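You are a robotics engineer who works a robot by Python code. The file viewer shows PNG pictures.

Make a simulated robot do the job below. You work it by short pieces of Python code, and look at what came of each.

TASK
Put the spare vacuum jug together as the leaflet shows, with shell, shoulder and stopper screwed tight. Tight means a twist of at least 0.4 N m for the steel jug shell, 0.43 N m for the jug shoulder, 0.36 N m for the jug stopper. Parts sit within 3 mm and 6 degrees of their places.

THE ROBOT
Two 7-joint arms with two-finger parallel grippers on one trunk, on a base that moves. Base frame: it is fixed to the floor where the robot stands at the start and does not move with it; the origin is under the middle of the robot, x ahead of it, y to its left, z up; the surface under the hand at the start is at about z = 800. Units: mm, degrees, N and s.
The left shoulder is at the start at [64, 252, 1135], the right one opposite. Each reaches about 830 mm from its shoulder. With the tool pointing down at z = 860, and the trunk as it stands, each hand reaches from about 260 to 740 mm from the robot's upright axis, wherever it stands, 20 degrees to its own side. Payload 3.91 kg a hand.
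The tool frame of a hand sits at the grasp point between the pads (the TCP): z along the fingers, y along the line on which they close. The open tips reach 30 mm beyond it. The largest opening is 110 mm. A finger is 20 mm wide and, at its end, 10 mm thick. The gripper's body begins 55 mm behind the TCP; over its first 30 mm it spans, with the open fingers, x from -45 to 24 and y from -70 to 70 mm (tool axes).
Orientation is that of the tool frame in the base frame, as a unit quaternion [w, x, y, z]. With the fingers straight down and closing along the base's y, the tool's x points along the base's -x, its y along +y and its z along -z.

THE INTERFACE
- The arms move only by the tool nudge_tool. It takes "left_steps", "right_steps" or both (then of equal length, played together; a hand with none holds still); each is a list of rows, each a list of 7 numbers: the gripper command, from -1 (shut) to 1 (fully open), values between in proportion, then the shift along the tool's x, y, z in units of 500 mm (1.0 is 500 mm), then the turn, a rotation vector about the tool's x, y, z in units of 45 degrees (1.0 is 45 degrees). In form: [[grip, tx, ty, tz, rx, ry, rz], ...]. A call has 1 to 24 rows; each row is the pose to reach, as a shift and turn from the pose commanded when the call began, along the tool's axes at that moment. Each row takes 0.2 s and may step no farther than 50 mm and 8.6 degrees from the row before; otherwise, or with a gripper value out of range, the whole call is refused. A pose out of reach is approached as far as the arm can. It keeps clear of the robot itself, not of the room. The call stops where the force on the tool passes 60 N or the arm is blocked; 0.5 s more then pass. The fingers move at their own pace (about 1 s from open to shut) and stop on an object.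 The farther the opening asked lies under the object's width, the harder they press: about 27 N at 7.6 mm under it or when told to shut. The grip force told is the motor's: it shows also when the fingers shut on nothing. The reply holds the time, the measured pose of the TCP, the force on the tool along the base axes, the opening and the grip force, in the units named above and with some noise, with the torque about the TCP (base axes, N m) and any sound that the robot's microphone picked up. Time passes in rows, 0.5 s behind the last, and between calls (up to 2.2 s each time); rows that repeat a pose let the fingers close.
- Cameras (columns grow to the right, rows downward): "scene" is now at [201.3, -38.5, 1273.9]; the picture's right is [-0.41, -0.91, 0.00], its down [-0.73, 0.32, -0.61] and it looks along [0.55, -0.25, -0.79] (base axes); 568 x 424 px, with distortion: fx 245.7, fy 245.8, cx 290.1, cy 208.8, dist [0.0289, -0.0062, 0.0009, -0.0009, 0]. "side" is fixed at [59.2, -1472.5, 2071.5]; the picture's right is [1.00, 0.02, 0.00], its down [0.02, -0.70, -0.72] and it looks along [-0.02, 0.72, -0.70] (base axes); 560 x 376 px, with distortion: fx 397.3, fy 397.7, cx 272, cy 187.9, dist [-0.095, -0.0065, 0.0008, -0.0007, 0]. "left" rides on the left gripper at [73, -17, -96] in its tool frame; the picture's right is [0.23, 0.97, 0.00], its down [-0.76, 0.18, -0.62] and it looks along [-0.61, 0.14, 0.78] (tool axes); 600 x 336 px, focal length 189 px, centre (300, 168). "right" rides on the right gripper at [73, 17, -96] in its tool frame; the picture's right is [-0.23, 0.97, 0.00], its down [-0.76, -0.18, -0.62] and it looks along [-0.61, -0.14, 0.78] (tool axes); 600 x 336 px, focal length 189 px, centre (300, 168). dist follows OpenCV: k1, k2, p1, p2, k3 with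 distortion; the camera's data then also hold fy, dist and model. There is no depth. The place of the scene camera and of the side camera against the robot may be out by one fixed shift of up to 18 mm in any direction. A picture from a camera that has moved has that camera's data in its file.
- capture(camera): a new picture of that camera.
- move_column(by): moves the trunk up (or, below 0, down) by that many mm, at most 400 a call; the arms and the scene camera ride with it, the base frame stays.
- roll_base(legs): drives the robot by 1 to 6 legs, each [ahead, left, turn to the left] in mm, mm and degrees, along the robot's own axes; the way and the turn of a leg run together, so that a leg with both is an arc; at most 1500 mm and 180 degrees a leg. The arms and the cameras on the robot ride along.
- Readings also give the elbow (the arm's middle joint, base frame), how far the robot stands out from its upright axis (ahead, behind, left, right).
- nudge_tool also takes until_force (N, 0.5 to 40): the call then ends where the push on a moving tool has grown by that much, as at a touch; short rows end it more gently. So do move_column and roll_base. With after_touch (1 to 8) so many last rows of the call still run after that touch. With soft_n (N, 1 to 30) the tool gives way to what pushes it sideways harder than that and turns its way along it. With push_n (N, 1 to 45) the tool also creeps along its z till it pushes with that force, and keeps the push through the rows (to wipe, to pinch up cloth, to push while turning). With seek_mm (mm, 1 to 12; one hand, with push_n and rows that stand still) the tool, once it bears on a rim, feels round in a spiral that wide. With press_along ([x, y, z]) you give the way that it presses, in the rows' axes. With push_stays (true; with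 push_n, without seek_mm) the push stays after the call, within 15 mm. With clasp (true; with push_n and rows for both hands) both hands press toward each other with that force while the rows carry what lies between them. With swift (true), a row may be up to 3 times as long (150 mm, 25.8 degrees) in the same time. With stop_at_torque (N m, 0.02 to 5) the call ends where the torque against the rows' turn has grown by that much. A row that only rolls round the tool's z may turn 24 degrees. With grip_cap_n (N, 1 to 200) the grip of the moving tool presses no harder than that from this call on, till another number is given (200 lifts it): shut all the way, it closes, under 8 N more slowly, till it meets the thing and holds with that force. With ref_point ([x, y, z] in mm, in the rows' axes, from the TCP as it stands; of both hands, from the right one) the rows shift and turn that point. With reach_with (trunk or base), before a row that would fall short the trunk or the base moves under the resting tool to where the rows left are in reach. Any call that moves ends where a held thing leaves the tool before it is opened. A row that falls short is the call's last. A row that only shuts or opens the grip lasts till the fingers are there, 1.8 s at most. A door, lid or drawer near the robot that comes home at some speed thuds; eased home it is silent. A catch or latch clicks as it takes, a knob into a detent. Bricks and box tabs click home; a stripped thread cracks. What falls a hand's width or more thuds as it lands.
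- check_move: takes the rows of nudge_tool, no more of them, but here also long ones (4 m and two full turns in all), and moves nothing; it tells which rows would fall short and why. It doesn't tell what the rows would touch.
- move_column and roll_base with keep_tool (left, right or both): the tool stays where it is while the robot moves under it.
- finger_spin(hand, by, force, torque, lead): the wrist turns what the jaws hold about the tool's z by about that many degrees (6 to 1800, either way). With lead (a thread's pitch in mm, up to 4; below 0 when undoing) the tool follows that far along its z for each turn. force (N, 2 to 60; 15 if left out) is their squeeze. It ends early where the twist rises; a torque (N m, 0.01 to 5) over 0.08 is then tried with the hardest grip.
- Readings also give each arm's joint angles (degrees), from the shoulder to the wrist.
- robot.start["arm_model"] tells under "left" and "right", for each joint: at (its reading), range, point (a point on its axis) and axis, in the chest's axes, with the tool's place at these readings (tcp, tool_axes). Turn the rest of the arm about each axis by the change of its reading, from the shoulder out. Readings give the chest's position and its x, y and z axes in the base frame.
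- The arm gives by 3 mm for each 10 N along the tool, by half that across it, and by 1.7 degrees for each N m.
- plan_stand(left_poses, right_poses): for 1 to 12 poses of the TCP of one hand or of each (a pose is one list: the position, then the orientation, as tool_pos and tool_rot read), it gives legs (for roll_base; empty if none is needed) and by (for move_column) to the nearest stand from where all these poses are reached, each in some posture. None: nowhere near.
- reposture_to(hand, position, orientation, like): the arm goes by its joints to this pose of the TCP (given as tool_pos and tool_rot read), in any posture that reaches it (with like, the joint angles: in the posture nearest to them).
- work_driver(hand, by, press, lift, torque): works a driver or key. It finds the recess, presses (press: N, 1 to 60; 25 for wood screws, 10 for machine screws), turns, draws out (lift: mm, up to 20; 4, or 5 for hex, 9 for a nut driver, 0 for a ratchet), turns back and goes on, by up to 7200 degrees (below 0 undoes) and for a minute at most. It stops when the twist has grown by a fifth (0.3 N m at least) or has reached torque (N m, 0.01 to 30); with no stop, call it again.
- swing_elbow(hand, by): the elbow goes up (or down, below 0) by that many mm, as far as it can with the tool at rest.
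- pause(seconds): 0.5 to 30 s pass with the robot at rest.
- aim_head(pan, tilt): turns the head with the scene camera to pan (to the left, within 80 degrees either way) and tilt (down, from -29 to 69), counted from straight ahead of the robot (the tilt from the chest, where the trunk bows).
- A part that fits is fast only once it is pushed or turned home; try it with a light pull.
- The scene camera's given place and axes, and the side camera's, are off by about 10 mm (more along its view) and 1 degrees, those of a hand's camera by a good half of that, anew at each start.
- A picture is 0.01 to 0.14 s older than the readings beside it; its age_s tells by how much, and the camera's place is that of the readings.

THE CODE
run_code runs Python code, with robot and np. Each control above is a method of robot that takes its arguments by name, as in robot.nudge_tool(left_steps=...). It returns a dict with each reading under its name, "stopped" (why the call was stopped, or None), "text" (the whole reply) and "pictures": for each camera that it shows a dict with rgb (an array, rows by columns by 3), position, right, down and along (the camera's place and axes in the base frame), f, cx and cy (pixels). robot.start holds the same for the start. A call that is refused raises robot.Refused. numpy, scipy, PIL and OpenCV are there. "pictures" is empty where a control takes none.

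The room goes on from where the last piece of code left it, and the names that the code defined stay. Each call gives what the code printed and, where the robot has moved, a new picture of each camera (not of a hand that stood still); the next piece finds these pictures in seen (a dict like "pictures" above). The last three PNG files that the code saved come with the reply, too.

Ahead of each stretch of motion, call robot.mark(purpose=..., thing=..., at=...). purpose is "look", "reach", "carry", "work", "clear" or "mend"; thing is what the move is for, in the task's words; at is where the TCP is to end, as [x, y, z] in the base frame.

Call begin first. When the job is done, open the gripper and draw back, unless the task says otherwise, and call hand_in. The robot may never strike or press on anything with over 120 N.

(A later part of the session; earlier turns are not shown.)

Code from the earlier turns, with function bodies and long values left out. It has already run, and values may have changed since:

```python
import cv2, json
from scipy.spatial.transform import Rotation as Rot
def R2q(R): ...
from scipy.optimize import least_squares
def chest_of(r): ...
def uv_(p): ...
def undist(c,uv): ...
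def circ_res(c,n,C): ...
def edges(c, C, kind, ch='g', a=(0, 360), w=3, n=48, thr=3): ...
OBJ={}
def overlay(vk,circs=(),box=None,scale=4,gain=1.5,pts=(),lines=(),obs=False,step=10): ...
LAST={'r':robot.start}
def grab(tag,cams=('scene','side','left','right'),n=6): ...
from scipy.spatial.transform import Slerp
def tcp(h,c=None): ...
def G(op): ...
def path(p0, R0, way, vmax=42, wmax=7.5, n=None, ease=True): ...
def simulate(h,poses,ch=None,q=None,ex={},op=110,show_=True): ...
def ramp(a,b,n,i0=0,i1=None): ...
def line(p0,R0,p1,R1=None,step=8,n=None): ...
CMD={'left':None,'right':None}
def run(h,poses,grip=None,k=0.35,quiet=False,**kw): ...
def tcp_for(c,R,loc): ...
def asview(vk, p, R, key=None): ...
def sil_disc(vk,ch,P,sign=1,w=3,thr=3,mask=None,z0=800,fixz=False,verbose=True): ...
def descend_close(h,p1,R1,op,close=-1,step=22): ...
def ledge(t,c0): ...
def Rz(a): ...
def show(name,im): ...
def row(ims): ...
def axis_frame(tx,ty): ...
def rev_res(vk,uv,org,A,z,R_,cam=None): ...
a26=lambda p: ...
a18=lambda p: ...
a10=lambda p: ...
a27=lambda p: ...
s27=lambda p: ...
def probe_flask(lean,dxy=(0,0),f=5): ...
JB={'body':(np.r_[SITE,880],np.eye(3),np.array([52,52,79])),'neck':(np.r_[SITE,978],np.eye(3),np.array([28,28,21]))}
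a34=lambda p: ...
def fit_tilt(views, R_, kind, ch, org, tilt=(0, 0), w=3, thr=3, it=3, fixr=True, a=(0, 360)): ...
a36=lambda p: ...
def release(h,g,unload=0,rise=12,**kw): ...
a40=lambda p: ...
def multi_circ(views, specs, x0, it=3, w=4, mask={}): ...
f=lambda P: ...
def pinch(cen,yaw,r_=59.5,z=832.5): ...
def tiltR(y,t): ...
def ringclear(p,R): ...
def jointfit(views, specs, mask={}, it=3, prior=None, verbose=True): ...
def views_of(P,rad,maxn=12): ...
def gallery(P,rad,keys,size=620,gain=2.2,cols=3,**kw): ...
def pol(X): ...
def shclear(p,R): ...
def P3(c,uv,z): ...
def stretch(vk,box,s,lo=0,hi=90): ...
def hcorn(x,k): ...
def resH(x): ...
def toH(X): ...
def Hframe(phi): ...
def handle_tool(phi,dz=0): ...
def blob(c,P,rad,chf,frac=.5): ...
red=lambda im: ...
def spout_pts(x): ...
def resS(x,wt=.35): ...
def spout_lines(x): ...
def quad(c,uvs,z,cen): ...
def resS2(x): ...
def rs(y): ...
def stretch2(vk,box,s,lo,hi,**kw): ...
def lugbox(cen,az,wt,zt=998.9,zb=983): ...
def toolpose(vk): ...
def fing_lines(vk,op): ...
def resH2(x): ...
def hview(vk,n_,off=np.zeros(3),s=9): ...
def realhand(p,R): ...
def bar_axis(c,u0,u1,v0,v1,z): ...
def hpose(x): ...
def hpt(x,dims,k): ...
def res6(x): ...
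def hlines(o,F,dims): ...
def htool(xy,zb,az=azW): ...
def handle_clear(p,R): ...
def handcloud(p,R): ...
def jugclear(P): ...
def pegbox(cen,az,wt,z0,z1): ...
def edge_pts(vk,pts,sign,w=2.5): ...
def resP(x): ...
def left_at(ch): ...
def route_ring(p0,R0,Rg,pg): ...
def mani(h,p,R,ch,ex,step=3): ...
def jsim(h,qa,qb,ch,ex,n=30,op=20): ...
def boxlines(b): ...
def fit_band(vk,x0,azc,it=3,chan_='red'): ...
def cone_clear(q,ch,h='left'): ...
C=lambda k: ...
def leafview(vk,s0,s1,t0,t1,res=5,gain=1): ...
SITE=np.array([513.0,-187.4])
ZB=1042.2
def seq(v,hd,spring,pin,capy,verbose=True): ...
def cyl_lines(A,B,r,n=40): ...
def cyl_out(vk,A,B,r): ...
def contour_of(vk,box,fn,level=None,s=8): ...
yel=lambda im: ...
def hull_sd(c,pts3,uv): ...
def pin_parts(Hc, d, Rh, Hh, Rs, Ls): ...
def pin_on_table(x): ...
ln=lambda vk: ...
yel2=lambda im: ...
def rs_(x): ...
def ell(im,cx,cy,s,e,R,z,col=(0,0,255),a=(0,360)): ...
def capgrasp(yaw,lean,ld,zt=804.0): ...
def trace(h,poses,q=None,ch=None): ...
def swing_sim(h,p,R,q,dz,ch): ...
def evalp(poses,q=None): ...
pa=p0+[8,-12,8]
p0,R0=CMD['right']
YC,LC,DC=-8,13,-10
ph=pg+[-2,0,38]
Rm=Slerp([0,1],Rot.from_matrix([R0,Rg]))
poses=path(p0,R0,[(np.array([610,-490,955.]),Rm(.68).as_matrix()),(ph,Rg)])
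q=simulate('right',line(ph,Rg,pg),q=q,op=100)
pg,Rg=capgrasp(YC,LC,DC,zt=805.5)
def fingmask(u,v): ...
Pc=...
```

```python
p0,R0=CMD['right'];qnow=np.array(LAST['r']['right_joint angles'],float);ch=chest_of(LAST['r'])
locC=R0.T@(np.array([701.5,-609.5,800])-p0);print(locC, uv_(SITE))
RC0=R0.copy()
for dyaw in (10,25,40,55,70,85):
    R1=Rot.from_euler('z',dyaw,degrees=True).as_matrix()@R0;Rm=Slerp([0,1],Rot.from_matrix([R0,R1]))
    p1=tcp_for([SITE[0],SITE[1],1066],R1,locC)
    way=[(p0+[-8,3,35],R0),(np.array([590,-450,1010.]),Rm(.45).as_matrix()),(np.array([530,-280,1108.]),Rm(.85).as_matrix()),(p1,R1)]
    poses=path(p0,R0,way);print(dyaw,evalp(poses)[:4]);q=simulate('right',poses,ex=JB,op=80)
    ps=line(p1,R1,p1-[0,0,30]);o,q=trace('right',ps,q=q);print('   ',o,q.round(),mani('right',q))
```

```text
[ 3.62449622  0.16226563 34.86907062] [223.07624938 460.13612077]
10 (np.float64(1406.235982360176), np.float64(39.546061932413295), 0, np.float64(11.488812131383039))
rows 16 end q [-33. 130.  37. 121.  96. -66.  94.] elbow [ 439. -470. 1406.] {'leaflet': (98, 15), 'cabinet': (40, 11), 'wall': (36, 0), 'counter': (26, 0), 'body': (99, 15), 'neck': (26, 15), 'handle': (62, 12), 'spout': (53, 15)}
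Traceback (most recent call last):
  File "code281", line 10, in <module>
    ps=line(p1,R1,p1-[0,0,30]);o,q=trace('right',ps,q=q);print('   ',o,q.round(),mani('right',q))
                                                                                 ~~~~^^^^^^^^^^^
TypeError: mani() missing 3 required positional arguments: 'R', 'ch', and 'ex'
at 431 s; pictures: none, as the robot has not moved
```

```python
for dyaw in (10,25,40,55,70,85,100):
    R1=Rot.from_euler('z',dyaw,degrees=True).as_matrix()@R0;Rm=Slerp([0,1],Rot.from_matrix([R0,R1]))
    p1=tcp_for([SITE[0],SITE[1],1066],R1,locC)
    for w1,w2 in (((590,-450,1010.),(530,-280,1108.)),((540,-430,980.),(490,-290,1100.))):
        way=[(p0+[-8,3,35],R0),(np.array(w1),Rm(.45).as_matrix()),(np.array(w2),Rm(.85).as_matrix()),(p1,R1)]
        poses=path(p0,R0,way);print(dyaw,np.round(evalp(poses)[:4]));q=simulate('right',poses,ex=JB,op=80)
        ps=line(p1,R1,p1-[0,0,30]);o,q=trace('right',ps,q=q);print('   ',o,q.round())
```

```text
10 [1406.   40.    0.   11.]
rows 16 end q [-33. 130.  37. 121.  96. -66.  94.] elbow [ 439. -470. 1406.] {'leaflet': (98, 15), 'cabinet': (40, 11), 'wall': (36, 0), 'counter': (26, 0), 'body': (99, 15), 'neck': (26, 15), 'handle': (62, 12), 'spout': (53, 15)}
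    [(205, 1403, 49), (207, 1401, 47), (208, 1398, 46), (210, 1396, 44)] [-36. 131.  35. 122.  91. -62.  97.]
10 [1409.   52.    0.   14.]
rows 16 end q [-32. 131.  36. 121.  96. -65.  94.] elbow [ 437. -469. 1409.] {'leaflet': (98, 15), 'cabinet': (52, 15), 'wall': (36, 0), 'counter': (27, 0), 'body': (87, 10), 'neck': (25, 12), 'handle': (64, 15), 'spout': (42, 13)}
    [(204, 1406, 50), (205, 1404, 49), (207, 1401, 47), (208, 1399, 46)] [-36. 132.  34. 122.  92. -62.  97.]
25 [1397.   39.    0.   12.]
rows 16 end q [-32. 127.  37. 122.  94. -64.  79.] elbow [ 438. -486. 1397.] {'leaflet': (97, 15), 'cabinet': (39, 10), 'wall': (36, 0), 'counter': (26, 0), 'body': (99, 15), 'neck': (26, 15), 'handle': (59, 15), 'spout': (46, 15)}
    [(207, 1394, 47), (209, 1392, 45), (210, 1390, 44), (212, 1387, 42)] [-36. 128.  35. 123.  90. -61.  81.]
25 [1399.   49.    0.   14.]
rows 16 end q [-32. 128.  36. 122.  94. -64.  79.] elbow [ 438. -485. 1399.] {'leaflet': (97, 15), 'cabinet': (49, 15), 'wall': (36, 0), 'counter': (27, 0), 'body': (88, 10), 'neck': (25, 12), 'handle': (59, 15), 'spout': (38, 13)}
    [(207, 1396, 47), (208, 1393, 46), (210, 1391, 44), (211, 1388, 43)] [-36. 128.  35. 123.  90. -61.  81.]
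40 [1388.   35.    0.   13.]
rows 15 end q [-32. 124.  37. 123.  94. -63.  62.] elbow [ 437. -500. 1388.] {'leaflet': (100, 14), 'cabinet': (35, 9), 'wall': (37, 0), 'counter': (28, 0), 'body': (99, 14), 'neck': (26, 14), 'handle': (54, 14), 'spout': (41, 14)}
    [(209, 1385, 45), (211, 1383, 43), (212, 1380, 42), (213, 1378, 41)] [-36. 125.  36. 123.  90. -59.  64.]
40 [1387.   46.    0.   14.]
rows 16 end q [-32. 124.  37. 123.  94. -63.  62.] elbow [ 437. -500. 1387.] {'leaflet': (100, 15), 'cabinet': (46, 15), 'wall': (36, 0), 'counter': (27, 0), 'body': (88, 9), 'neck': (26, 15), 'handle': (54, 15), 'spout': (37, 13)}
    [(209, 1384, 45), (211, 1382, 43), (212, 1380, 42), (214, 1378, 40)] [-36. 125.  36. 123.  90. -59.  64.]
55 [1379.   32.    0.   13.]
rows 15 end q [-32. 122.  38. 122.  96. -62.  44.] elbow [ 436. -512. 1379.] {'leaflet': (108, 14), 'cabinet': (32, 9), 'wall': (37, 0), 'counter': (28, 0), 'body': (99, 14), 'neck': (26, 14), 'handle': (52, 14), 'spout': (38, 14)}
    [(210, 1376, 44), (212, 1374, 42), (213, 1372, 41), (214, 1370, 40)] [-36. 122.  36. 123.  92. -58.  46.]
55 [1376.   45.    0.   14.]
rows 16 end q [-33. 121.  38. 122.  96. -62.  44.] elbow [ 437. -513. 1376.] {'leaflet': (108, 15), 'cabinet': (45, 15), 'wall': (36, 0), 'counter': (27, 0), 'body': (89, 9), 'neck': (26, 13), 'handle': (52, 15), 'spout': (37, 14)}
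    [(211, 1374, 43), (212, 1372, 42), (214, 1369, 40), (215, 1367, 39)] [-37. 122.  37. 123.  92. -58.  46.]
70 [1371.   28.    0.   13.]
rows 15 end q [-33. 120.  38. 121.  99. -61.  26.] elbow [ 436. -520. 1371.] {'leaflet': (118, 14), 'cabinet': (28, 9), 'wall': (37, 0), 'counter': (27, 0), 'body': (99, 14), 'neck': (26, 14), 'handle': (50, 14), 'spout': (37, 14)}
    [(211, 1368, 42), (213, 1366, 41), (214, 1364, 40), (215, 1362, 39)] [-36. 120.  37. 121.  95. -57.  27.]
70 [1367.   42.    0.   14.]
rows 16 end q [-34. 119.  39. 121.  98. -62.  26.] elbow [ 437. -521. 1367.] {'leaflet': (118, 15), 'cabinet': (42, 15), 'wall': (36, 0), 'counter': (27, 0), 'body': (91, 9), 'neck': (26, 14), 'handle': (50, 15), 'spout': (37, 15)}
    [(212, 1365, 41), (214, 1363, 40), (215, 1361, 39), (216, 1359, 38)] [-37. 120.  38. 121.  95. -58.  28.]
85 [1366.   24.    0.   12.]
rows 15 end q [-34. 119.  39. 119. 103. -61.   7.] elbow [ 436. -524. 1366.] {'leaflet': (131, 14), 'cabinet': (24, 10), 'wall': (37, 0), 'counter': (28, 0), 'body': (99, 14), 'neck': (26, 14), 'handle': (48, 14), 'spout': (37, 14)}
    [(212, 1363, 34), (213, 1361, 35), (215, 1359, 35), (216, 1357, 36)] [-37. 119.  37. 119.  99. -57.   8.]
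85 [1360.   34.    0.   13.]
rows 16 end q [-35. 118.  41. 119. 102. -62.   7.] elbow [ 437. -525. 1360.] {'leaflet': (131, 15), 'cabinet': (34, 15), 'wall': (36, 0), 'counter': (27, 0), 'body': (93, 9), 'neck': (26, 15), 'handle': (48, 15), 'spout': (37, 15)}
    [(214, 1358, 34), (215, 1356, 34), (216, 1354, 35), (217, 1352, 36)] [-38. 118.  39. 119.  99. -58.   8.]
100 [1363.   17.    0.   11.]
rows 16 end q [-34. 119.  39. 117. 107. -61. -12.] elbow [ 437. -523. 1363.] {'leaflet': (141, 15), 'cabinet': (17, 10), 'wall': (37, 0), 'counter': (27, 0), 'body': (99, 15), 'neck': (26, 15), 'handle': (48, 15), 'spout': (37, 15)}
    [(213, 1360, 26), (215, 1358, 27), (216, 1356, 28), (217, 1354, 29)] [-38. 119.  38. 117. 104. -57. -11.]
100 [1357.   26.    0.   12.]
rows 17 end q [-36. 118.  42. 117. 106. -62. -12.] elbow [ 439. -525. 1357.] {'leaflet': (141, 16), 'cabinet': (26, 16), 'wall': (36, 0), 'counter': (27, 0), 'body': (97, 10), 'neck': (26, 15), 'handle': (48, 16), 'spout': (37, 16)}
    [(215, 1354, 26), (216, 1352, 27), (217, 1350, 28), (218, 1348, 29)] [-40. 118.  40. 117. 103. -58. -11.]
at 431 s; pictures: none, as the robot has not moved
```

```python
dyaw=28
R1=Rot.from_euler('z',dyaw,degrees=True).as_matrix()@R0;Rm=Slerp([0,1],Rot.from_matrix([R0,R1]))
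p1=tcp_for([SITE[0],SITE[1],1065],R1,locC)
robot.mark(purpose='carry',thing='black jug cap',at=(p1-[0,0,27.5]).round(0).tolist())
way=[(p0+[-8,3,32],R0),(np.array([555,-440,985.]),Rm(.45).as_matrix()),(np.array([505,-295,1106.]),Rm(.85).as_matrix()),(p1,R1)]
poses=path(p0,R0,way,vmax=40);q=simulate('right',poses,ex=JB,op=80)
cb=np.array([p+R@locC for p,R in poses]);print(np.c_[np.hypot(*(cb[:,:2]-SITE[:2]).T),cb[:,2]].round().tolist())
r=run('right',poses)
grab('120',('right','scene'),12);asview('right120',*CMD['right'],key='right120c')
p,R=CMD['right'];cbm=p+R@locC;print(cbm)
show('a.png',row([overlay('right120c',box=(230,20,400,200),scale=6,gain=1.3,circs=[(cbm[0],cbm[1],cbm[2],38.8),(SITE[0],SITE[1],1037.5,39.7),(SITE[0],SITE[1],ZB,29)]),overlay('scene120',box=(270,135,346,215),scale=11,gain=1.2)]))
```

```text
rows 17 end q [-33. 126.  38. 122.  94. -64.  75.] elbow [ 439. -490. 1393.] {'leaflet': (97, 16), 'cabinet': (47, 16), 'wall': (36, 0), 'counter': (25, 0), 'body': (98, 16), 'neck': (25, 16), 'handle': (57, 16), 'spout': (42, 15)}
[[459.0, 822.0], [443.0, 853.0], [415.0, 875.0], [383.0, 891.0], [351.0, 905.0], [318.0, 918.0], [285.0, 933.0], [254.0, 952.0], [227.0, 976.0], [202.0, 1004.0], [177.0, 1031.0], [150.0, 1055.0], [116.0, 1070.0], [79.0, 1071.0], [41.0, 1070.0], [13.0, 1067.0], [0.0, 1065.0]]
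t 435.2 right tcp [ 508.9 -190.1 1100. ] err [-0.1 -1.3  0.2] [ 0.1 -0.1 -0.2] rd-cam [-1.3  0.6  0.5]
  F [-0.6, -0.8, -0.4] T [0.04, -0.02, -0.01] open 78.5 grip 27.1 q [-35, 126, 38, 122, 93, -64, 76] elbow [436, -490, 1398]
  | right joints allow a turn about the tool's z of: [100.0, -240.0]
[ 513.00943993 -187.84887227 1065.07921372]
at 435 s; pictures: scene, right, side, a.png
```

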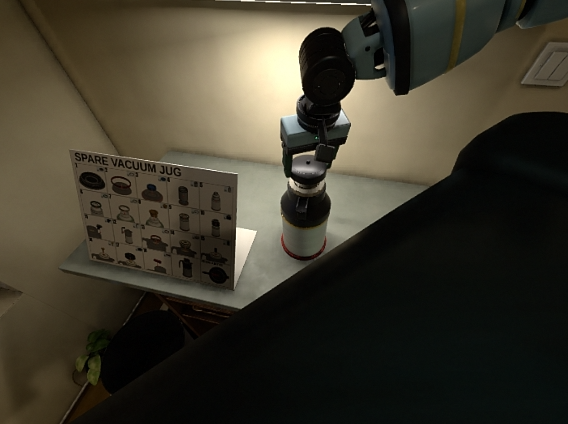

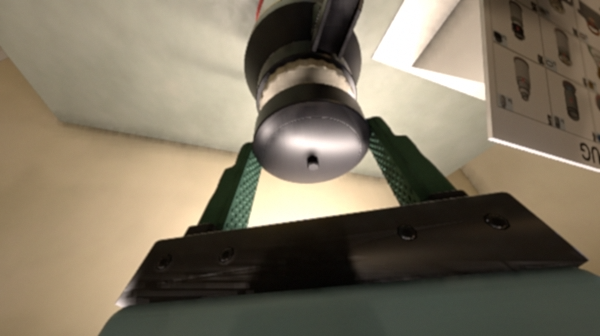

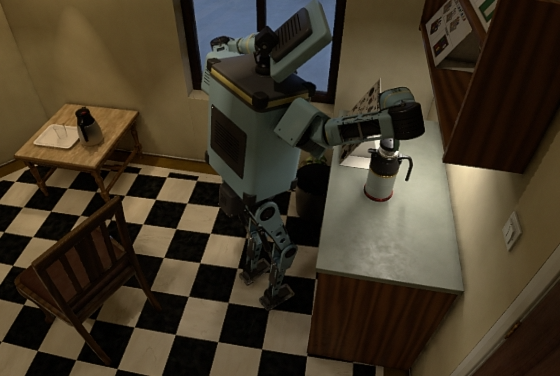

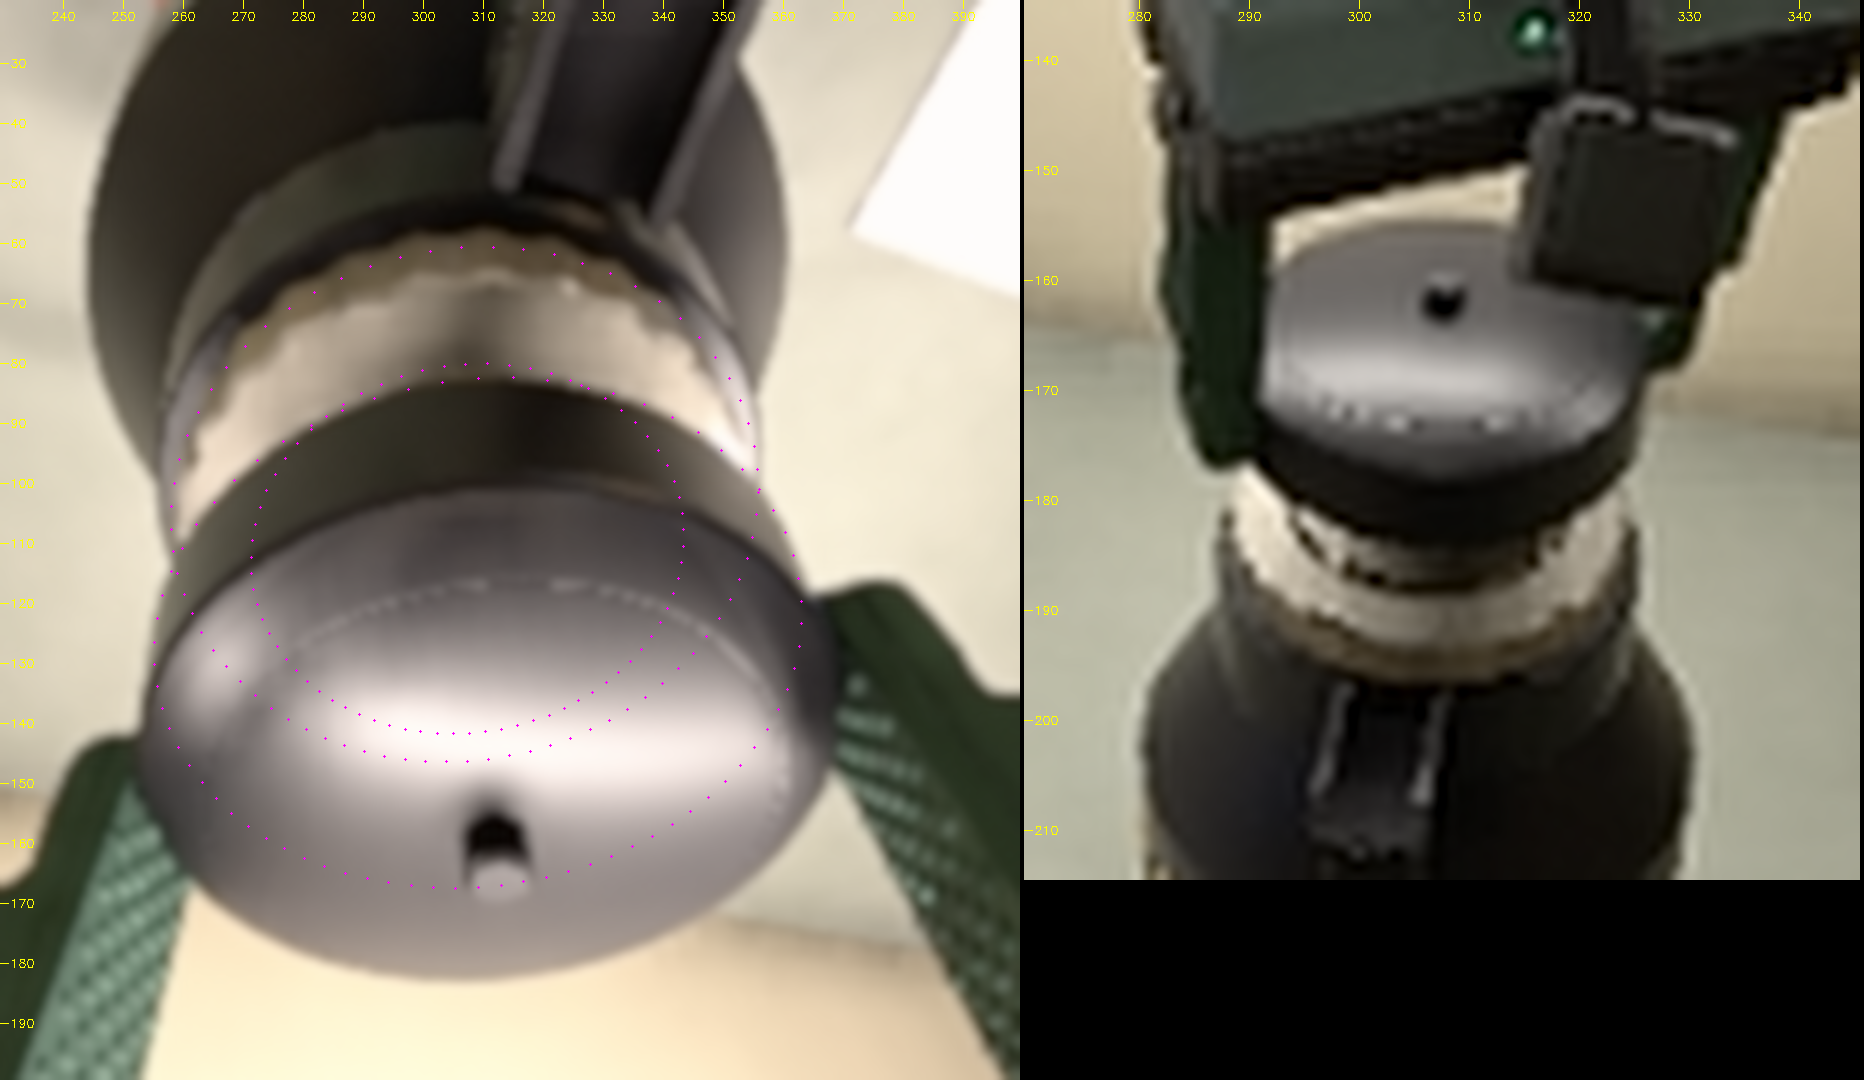

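```python
k='right120c';c=C(k)
def fit1(k,z,r,kind,ch,a,thr=3,w=4,c0=None,fixr=False,mask=None,n=70):
    c=C(k);x=np.r_[(SITE[:2] if c0 is None else c0[:2]),r].astype(float)
    for it in range(4):
        uv=edges(c,[x[0],x[1],z,x[2]],kind,ch,a=a,w=w if it==0 else 2,n=n,thr=thr)
        if mask is not None: uv=uv[np.array([mask(u,v) for u,v in uv])]
        d=undist(c,uv)
        s=least_squares(lambda y:np.r_[circ_res(c,d,[y[0],y[1],z,y[2]]),(y[2]-r)*(100 if fixr else .01)],x,loss='soft_l1',f_scale=.3);x=s.x
    print(k,'z',z,x.round(2),len(uv),np.sqrt(np.mean(s.fun**2)).round(2));return x,uv
azc=np.degrees(np.arctan2(*(c['position'][:2]-SITE[:2])[::-1]))%360;print(azc,c['position'])
xf,uvf=fit1(k,1037.5,37.7,'-','g',(azc-80,azc+80),c0=SITE[:2]+[1,0])
xb,uvb=fit1(k,1027.5,38,'-','g',(azc-55,azc+55),c0=xf,thr=5)
xc,uvc=fit1(k,cbm[2],38.8,'+','g',(azc-70,azc+70),c0=cbm,thr=5)
xn,uvn=fit1(k,1026,43,'+','g',(azc+55,azc+85),c0=xf,thr=5,fixr=True)
im=overlay(k,box=(240,35,380,135),scale=12,gain=1.3,circs=[(xf[0],xf[1],1037.5,xf[2]),(xf[0],xf[1],1026,43),(xc[0],xc[1],cbm[2],xc[2])])
for uv in (uvf,uvb,uvc):
    for p_ in (uv-[240,35]+.5)*12-.5: cv2.circle(im,(int(p_[0]),int(p_[1])),2,(0,255,255),-1)
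show('a.png',im)
print({k:np.round(v,1) for k,v in OBJ.items() if any(s in k for s in('neck','stop','sh','flan'))})
```

```text
195.4879580183091 [ 422.82660649 -212.38688691 1171.37865438]
right120c z 1037.5 [ 514.54 -187.35   38.64] 63 0.74
right120c z 1027.5 [ 507.78 -189.71   31.99] 57 0.8
right120c z 1065.079213720003 [ 513.46 -187.9    39.13] 69 0.2
right120c z 1026 [ 511.08 -187.8    43.  ] 35 0.49
{'shelltop': array([ 404.8, -116.6,  943. ,   55. ])}
at 435 s; pictures: a.png
```

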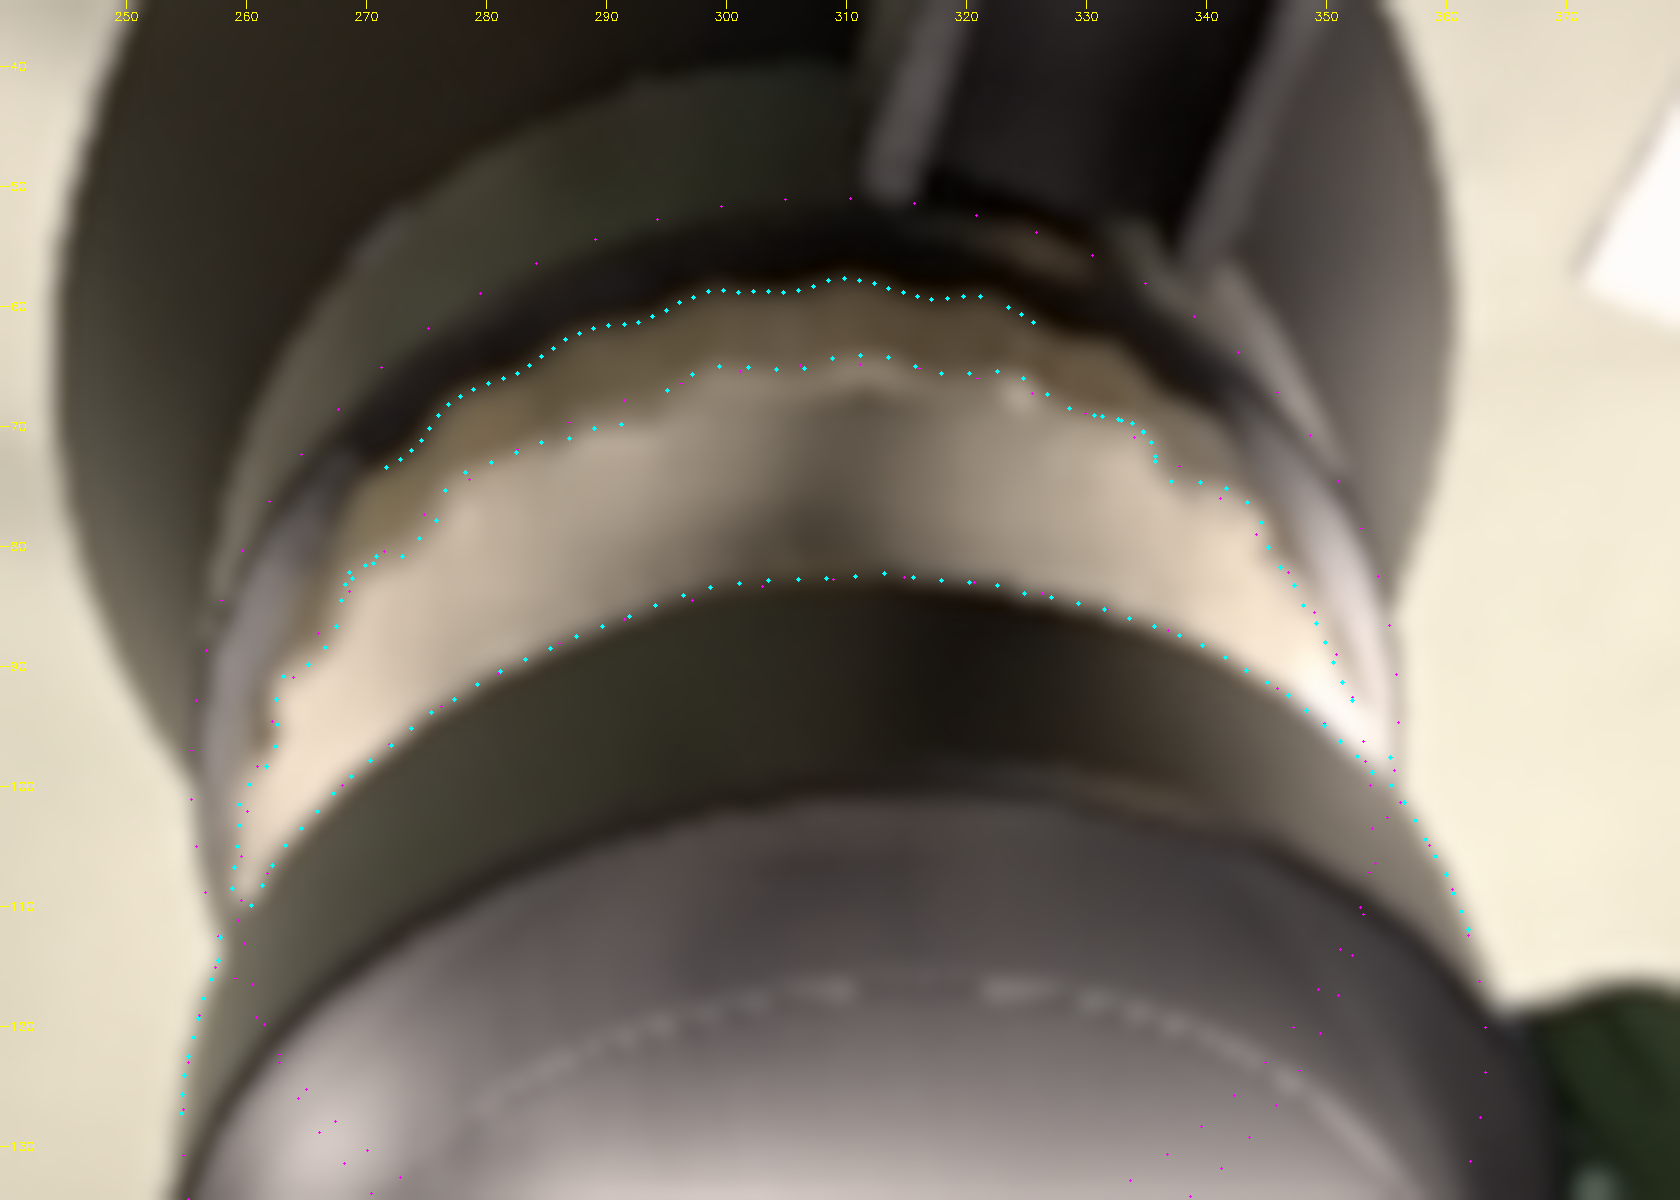

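```python
p0,R0=CMD['right']
p1=p0+[0.7,0.8,-19]
r=run('right',path(p0,R0,[(p1,R0)],vmax=8))
grab('121',('right','scene'),12);asview('right121',*CMD['right'],key='right121c')
p,R=CMD['right'];cbm=p+R@locC;print(cbm);k='right121c'
xf,uvf=fit1(k,1037.5,38.7,'-','g',(azc-60,azc+60),c0=SITE[:2]+[1,0],fixr=True,w=2.5)
xc,uvc=fit1(k,cbm[2],39.0,'+','g',(azc-60,azc+60),c0=cbm,thr=5,fixr=True,w=2)
im=overlay(k,box=(240,45,380,145),scale=8,gain=1.4,circs=[(xf[0],xf[1],1037.5,xf[2]),(xf[0],xf[1],1026,42.7),(xc[0],xc[1],cbm[2],xc[2])])
show('a.png',row([im,overlay('scene121',box=(276,150,336,205),scale=13,gain=1.3)]))
```

```text
t 436.4 right tcp [ 507.9 -188.1 1080.6] err [-1.7  0.4 -0.3] [-0.1 -0.1 -0.2] rd-cam [0.8 1.2 1.4]
  F [0.0, -0.4, -1.4] T [-0.01, 0.0, -0.03] open 78.5 grip 26.6 q [-37, 127, 37, 122, 91, -62, 78] elbow [440, -484, 1388]
  | right joints allow a turn about the tool's z of: [90.0, -250.0]
[ 513.13211018 -186.9427719  1045.99192691]
right121c z 1037.5 [ 513.07 -188.35   38.7 ] 48 0.65
right121c z 1045.991926914 [ 513.42 -187.06   39.  ] 67 0.35
at 436 s; pictures: scene, right, side, a.png
```

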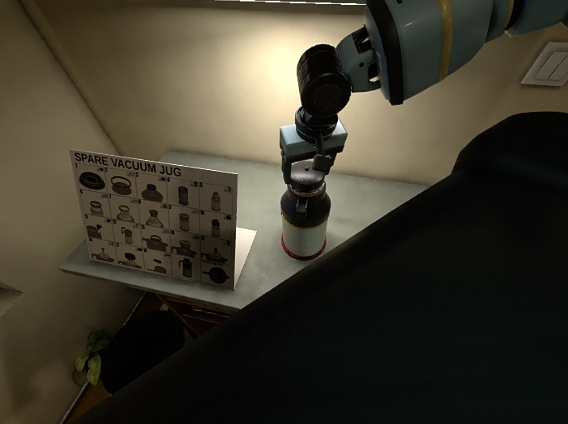

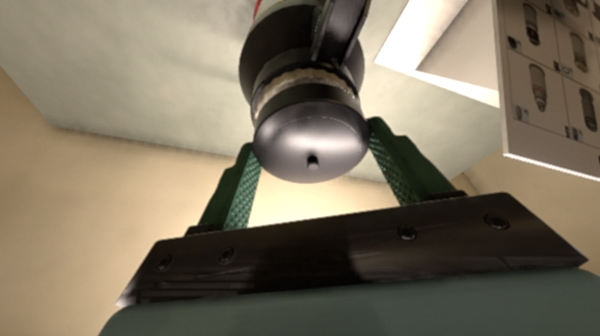

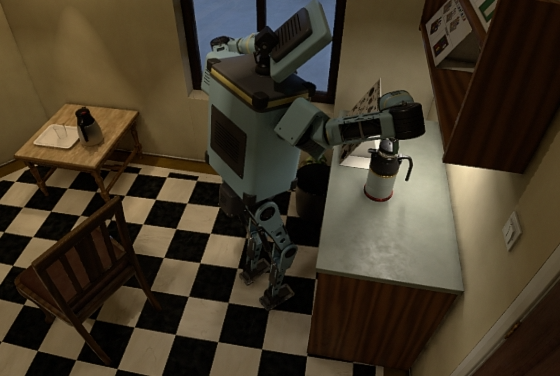

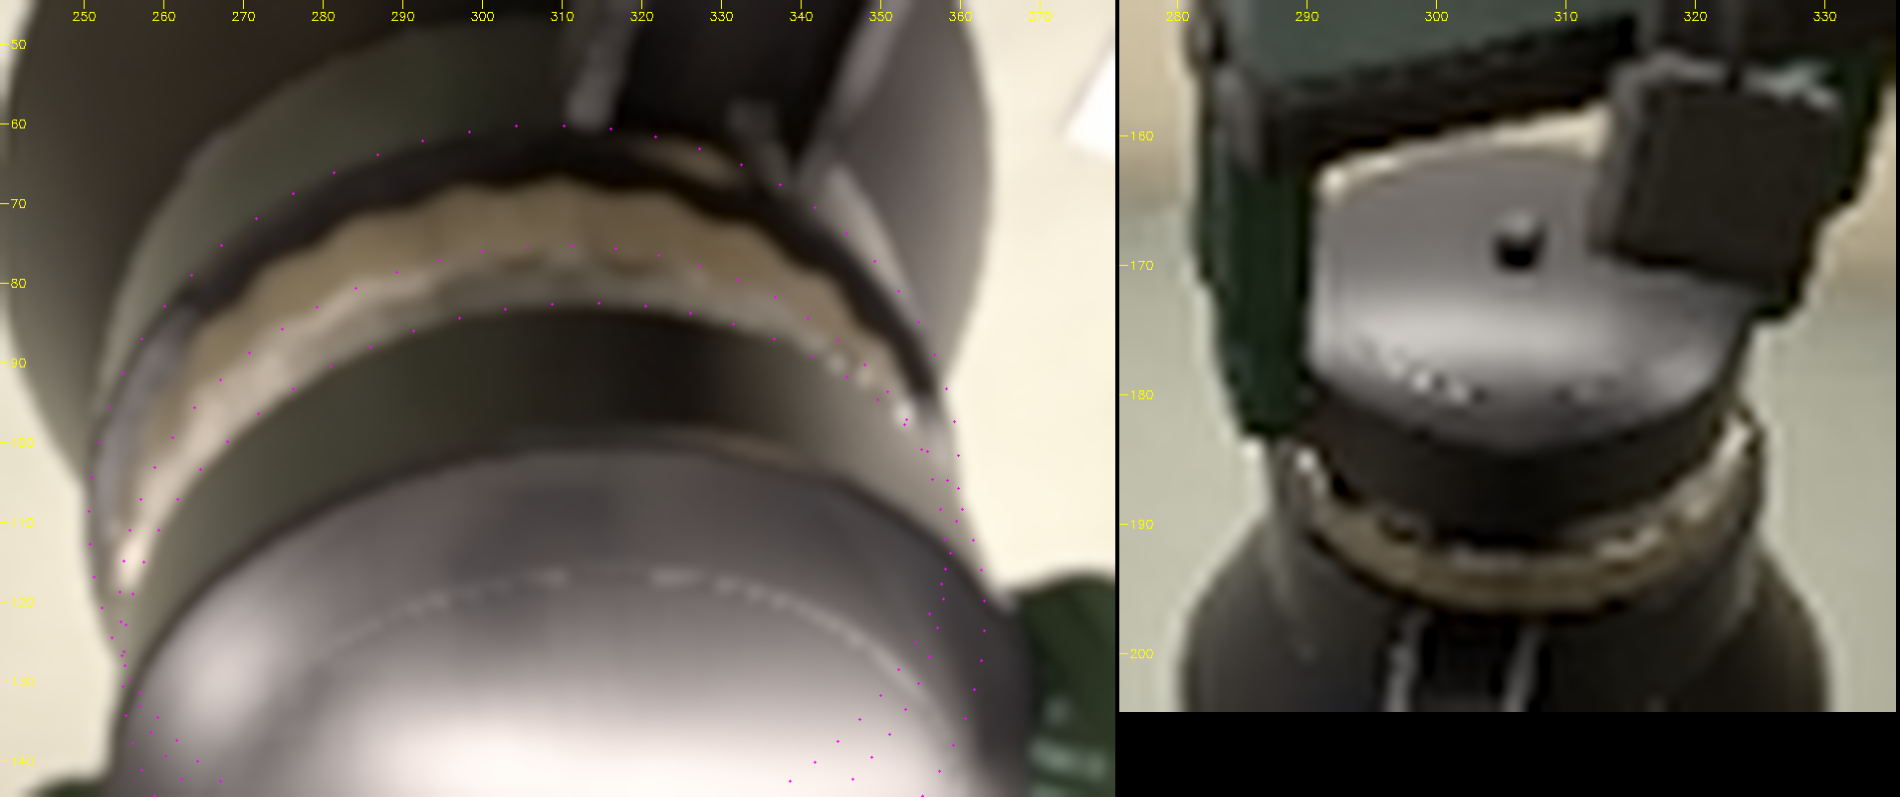

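```python
p0,R0=CMD['right']
robot.mark(purpose='work',thing='black jug cap (press on)',at=(p0+[.6,-1.1,-9]).round(0).tolist())
pa=p0+[0.7,-1.1,-1.5]
r=run('right',[(pa,R0)]+line(pa,R0,pa-[0,0,14],step=2),until_force=8)
p,R=tcp('right');print('cap bottom',p+R@locC)
grab('122',('right','scene'),12);asview('right122',*CMD['right'],key='right122c')
show('a.png',row([overlay('right122c',box=(240,45,380,145),scale=8,gain=1.4),overlay('scene122',box=(276,150,336,205),scale=13,gain=1.3)]))
```

```text
t 438.2 right tcp [ 509.1 -189.  1074.1] err [-0.6  0.4  8.9] [ 0.1  0.  -0.2] rd-cam [ 0.2 -0.3 -0.1]
  F [-1.6, -0.8, -0.1] T [0.02, 0.01, 0.01] open 78.5 grip 26.8 q [-38, 127, 36, 122, 90, -61, 78] elbow [444, -481, 1388]
  | right joints allow a turn about the tool's z of: [90.0, -250.0]
  | heard: snap
  | stopped in row 7 (right hand): the force on the tool changed by as much as was asked; the commanded pose now lies on the row's line, as far along as the tool got
cap bottom [ 513.23761393 -187.55225448 1039.35107295]
at 438 s; pictures: scene, right, side, a.png
```

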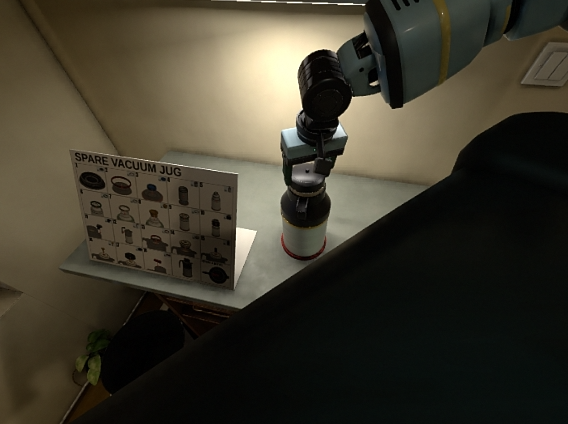

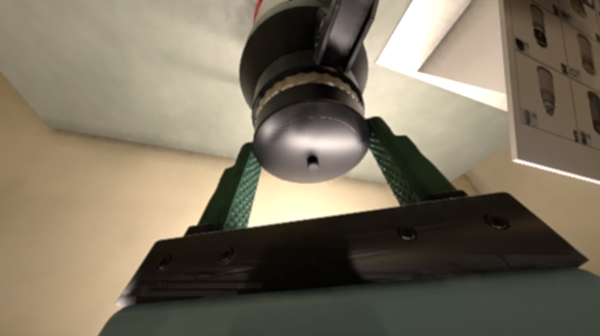

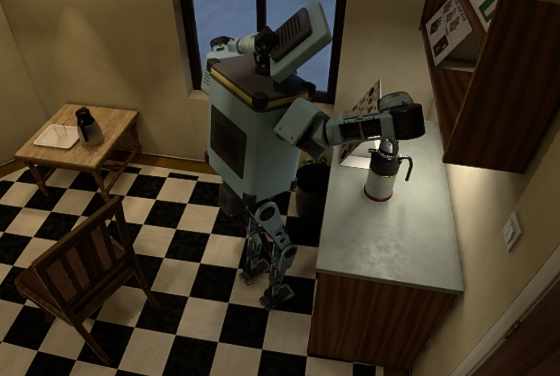

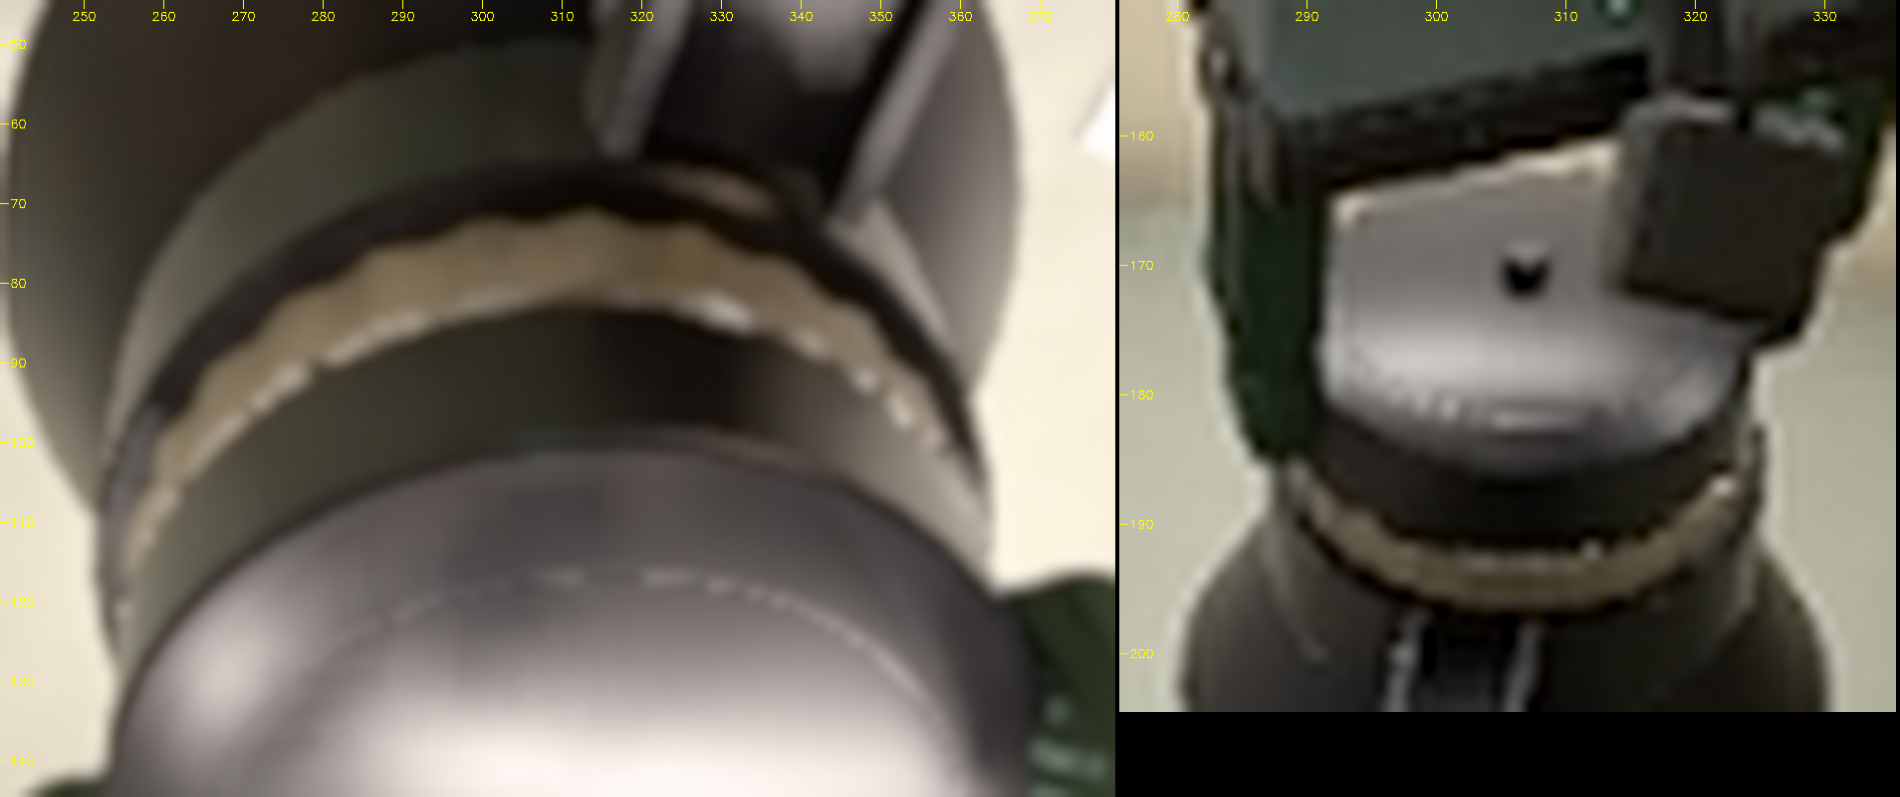

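```python
p0,R0=CMD['right']
robot.mark(purpose='work',thing='black jug cap (light pull to check)',at=(p0+[0,0,1.5]).round(0).tolist())
r=run('right',line(p0,R0,p0+[0,0,4],step=.8),until_force=3)
p,R=tcp('right');print('cap bottom',p+R@locC)
grab('123',('right',),12);asview('right123',*CMD['right'],key='right123c')
show('a.png',row([overlay('right122c',box=(260,50,370,110),scale=8,gain=1.4),overlay('right123c',box=(260,50,370,110),scale=8,gain=1.4)]))
```

```text
t 439.4 right tcp [ 509.2 -189.  1074.2] err [-0.6  0.4 -4. ] [ 0.1  0.  -0.2] rd-cam [ 0.1 -0.3 -0.2]
  F [-0.9, 0.0, -0.5] T [0.02, 0.01, -0.04] open 78.5 grip 26.8 q [-38, 127, 36, 122, 90, -61, 78] elbow [445, -480, 1385]
  | right joints allow a turn about the tool's z of: [90.0, -250.0]
  | stopped in row 4 (right hand): the force on the tool changed by as much as was asked; the commanded pose now lies on the row's line, as far along as the tool got
cap bottom [ 513.25870456 -187.55507072 1039.36904022]
at 439 s; pictures: scene, side, a.png
```

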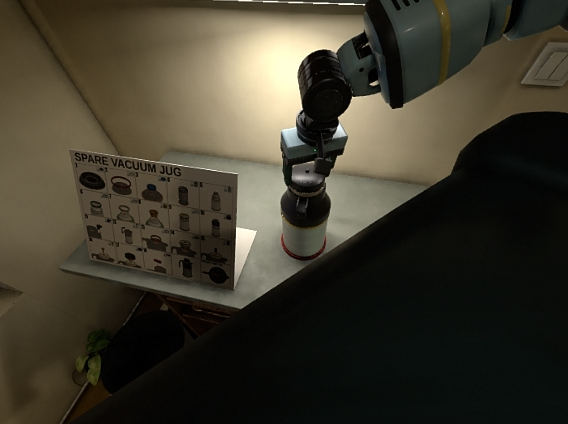

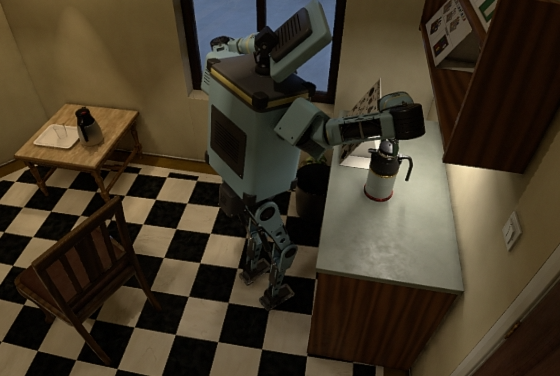

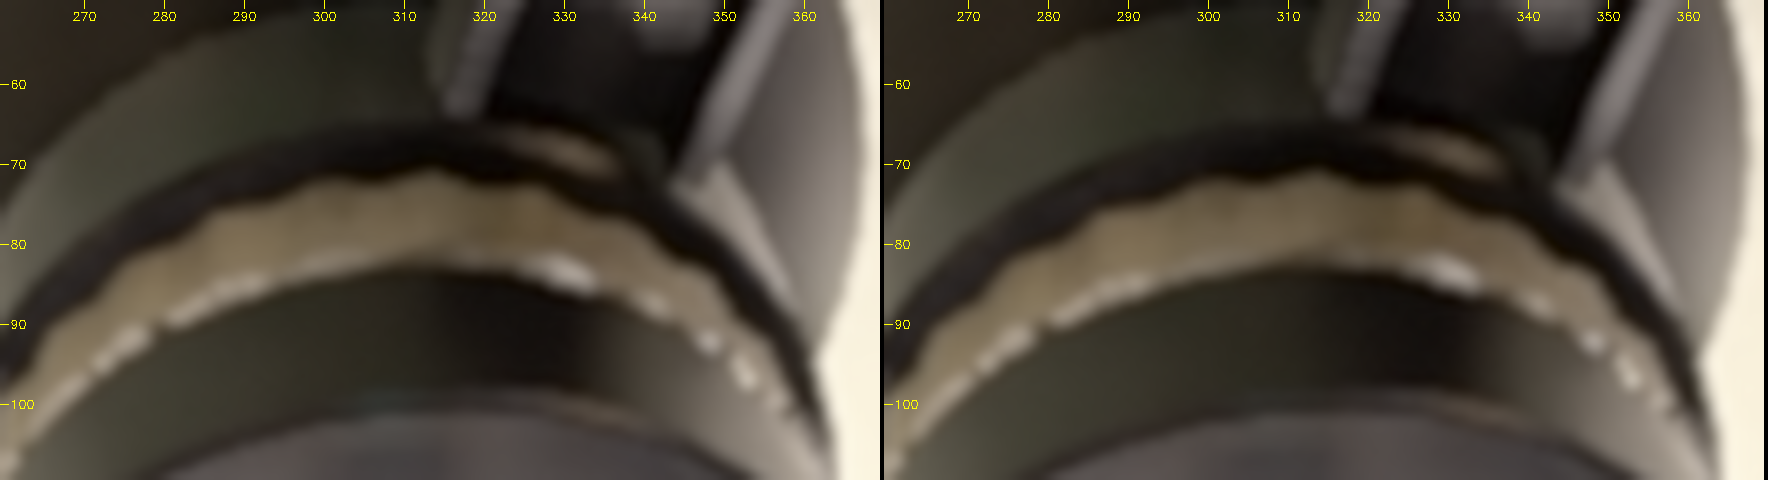

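```python
def radial(az,r0,r1,z0,z1,off=0,c=None):
    c=SITE[:2] if c is None else c;d=np.array([np.cos(np.radians(az)),np.sin(np.radians(az))]);n=np.array([-d[1],d[0]])
    return np.array([np.r_[c+d*r0+n*off,z0],np.r_[c+d*r1+n*off,z1]])
# spout wall tops in right120c / 121c / 122c
show('a.png',row([overlay('right120c',box=(295,0,375,70),scale=8,gain=2.5),overlay('right121c',box=(295,0,375,70),scale=8,gain=2.5),overlay('right122c',box=(295,0,375,70),scale=8,gain=2.5)]))
show('b.png',row([overlay('right117c',box=(255,55,470,165),scale=5,gain=1.6),overlay('scene117',box=(280,155,335,225),scale=12,gain=1.6)]))
```

```text
at 439 s; pictures: a.png, b.png
```

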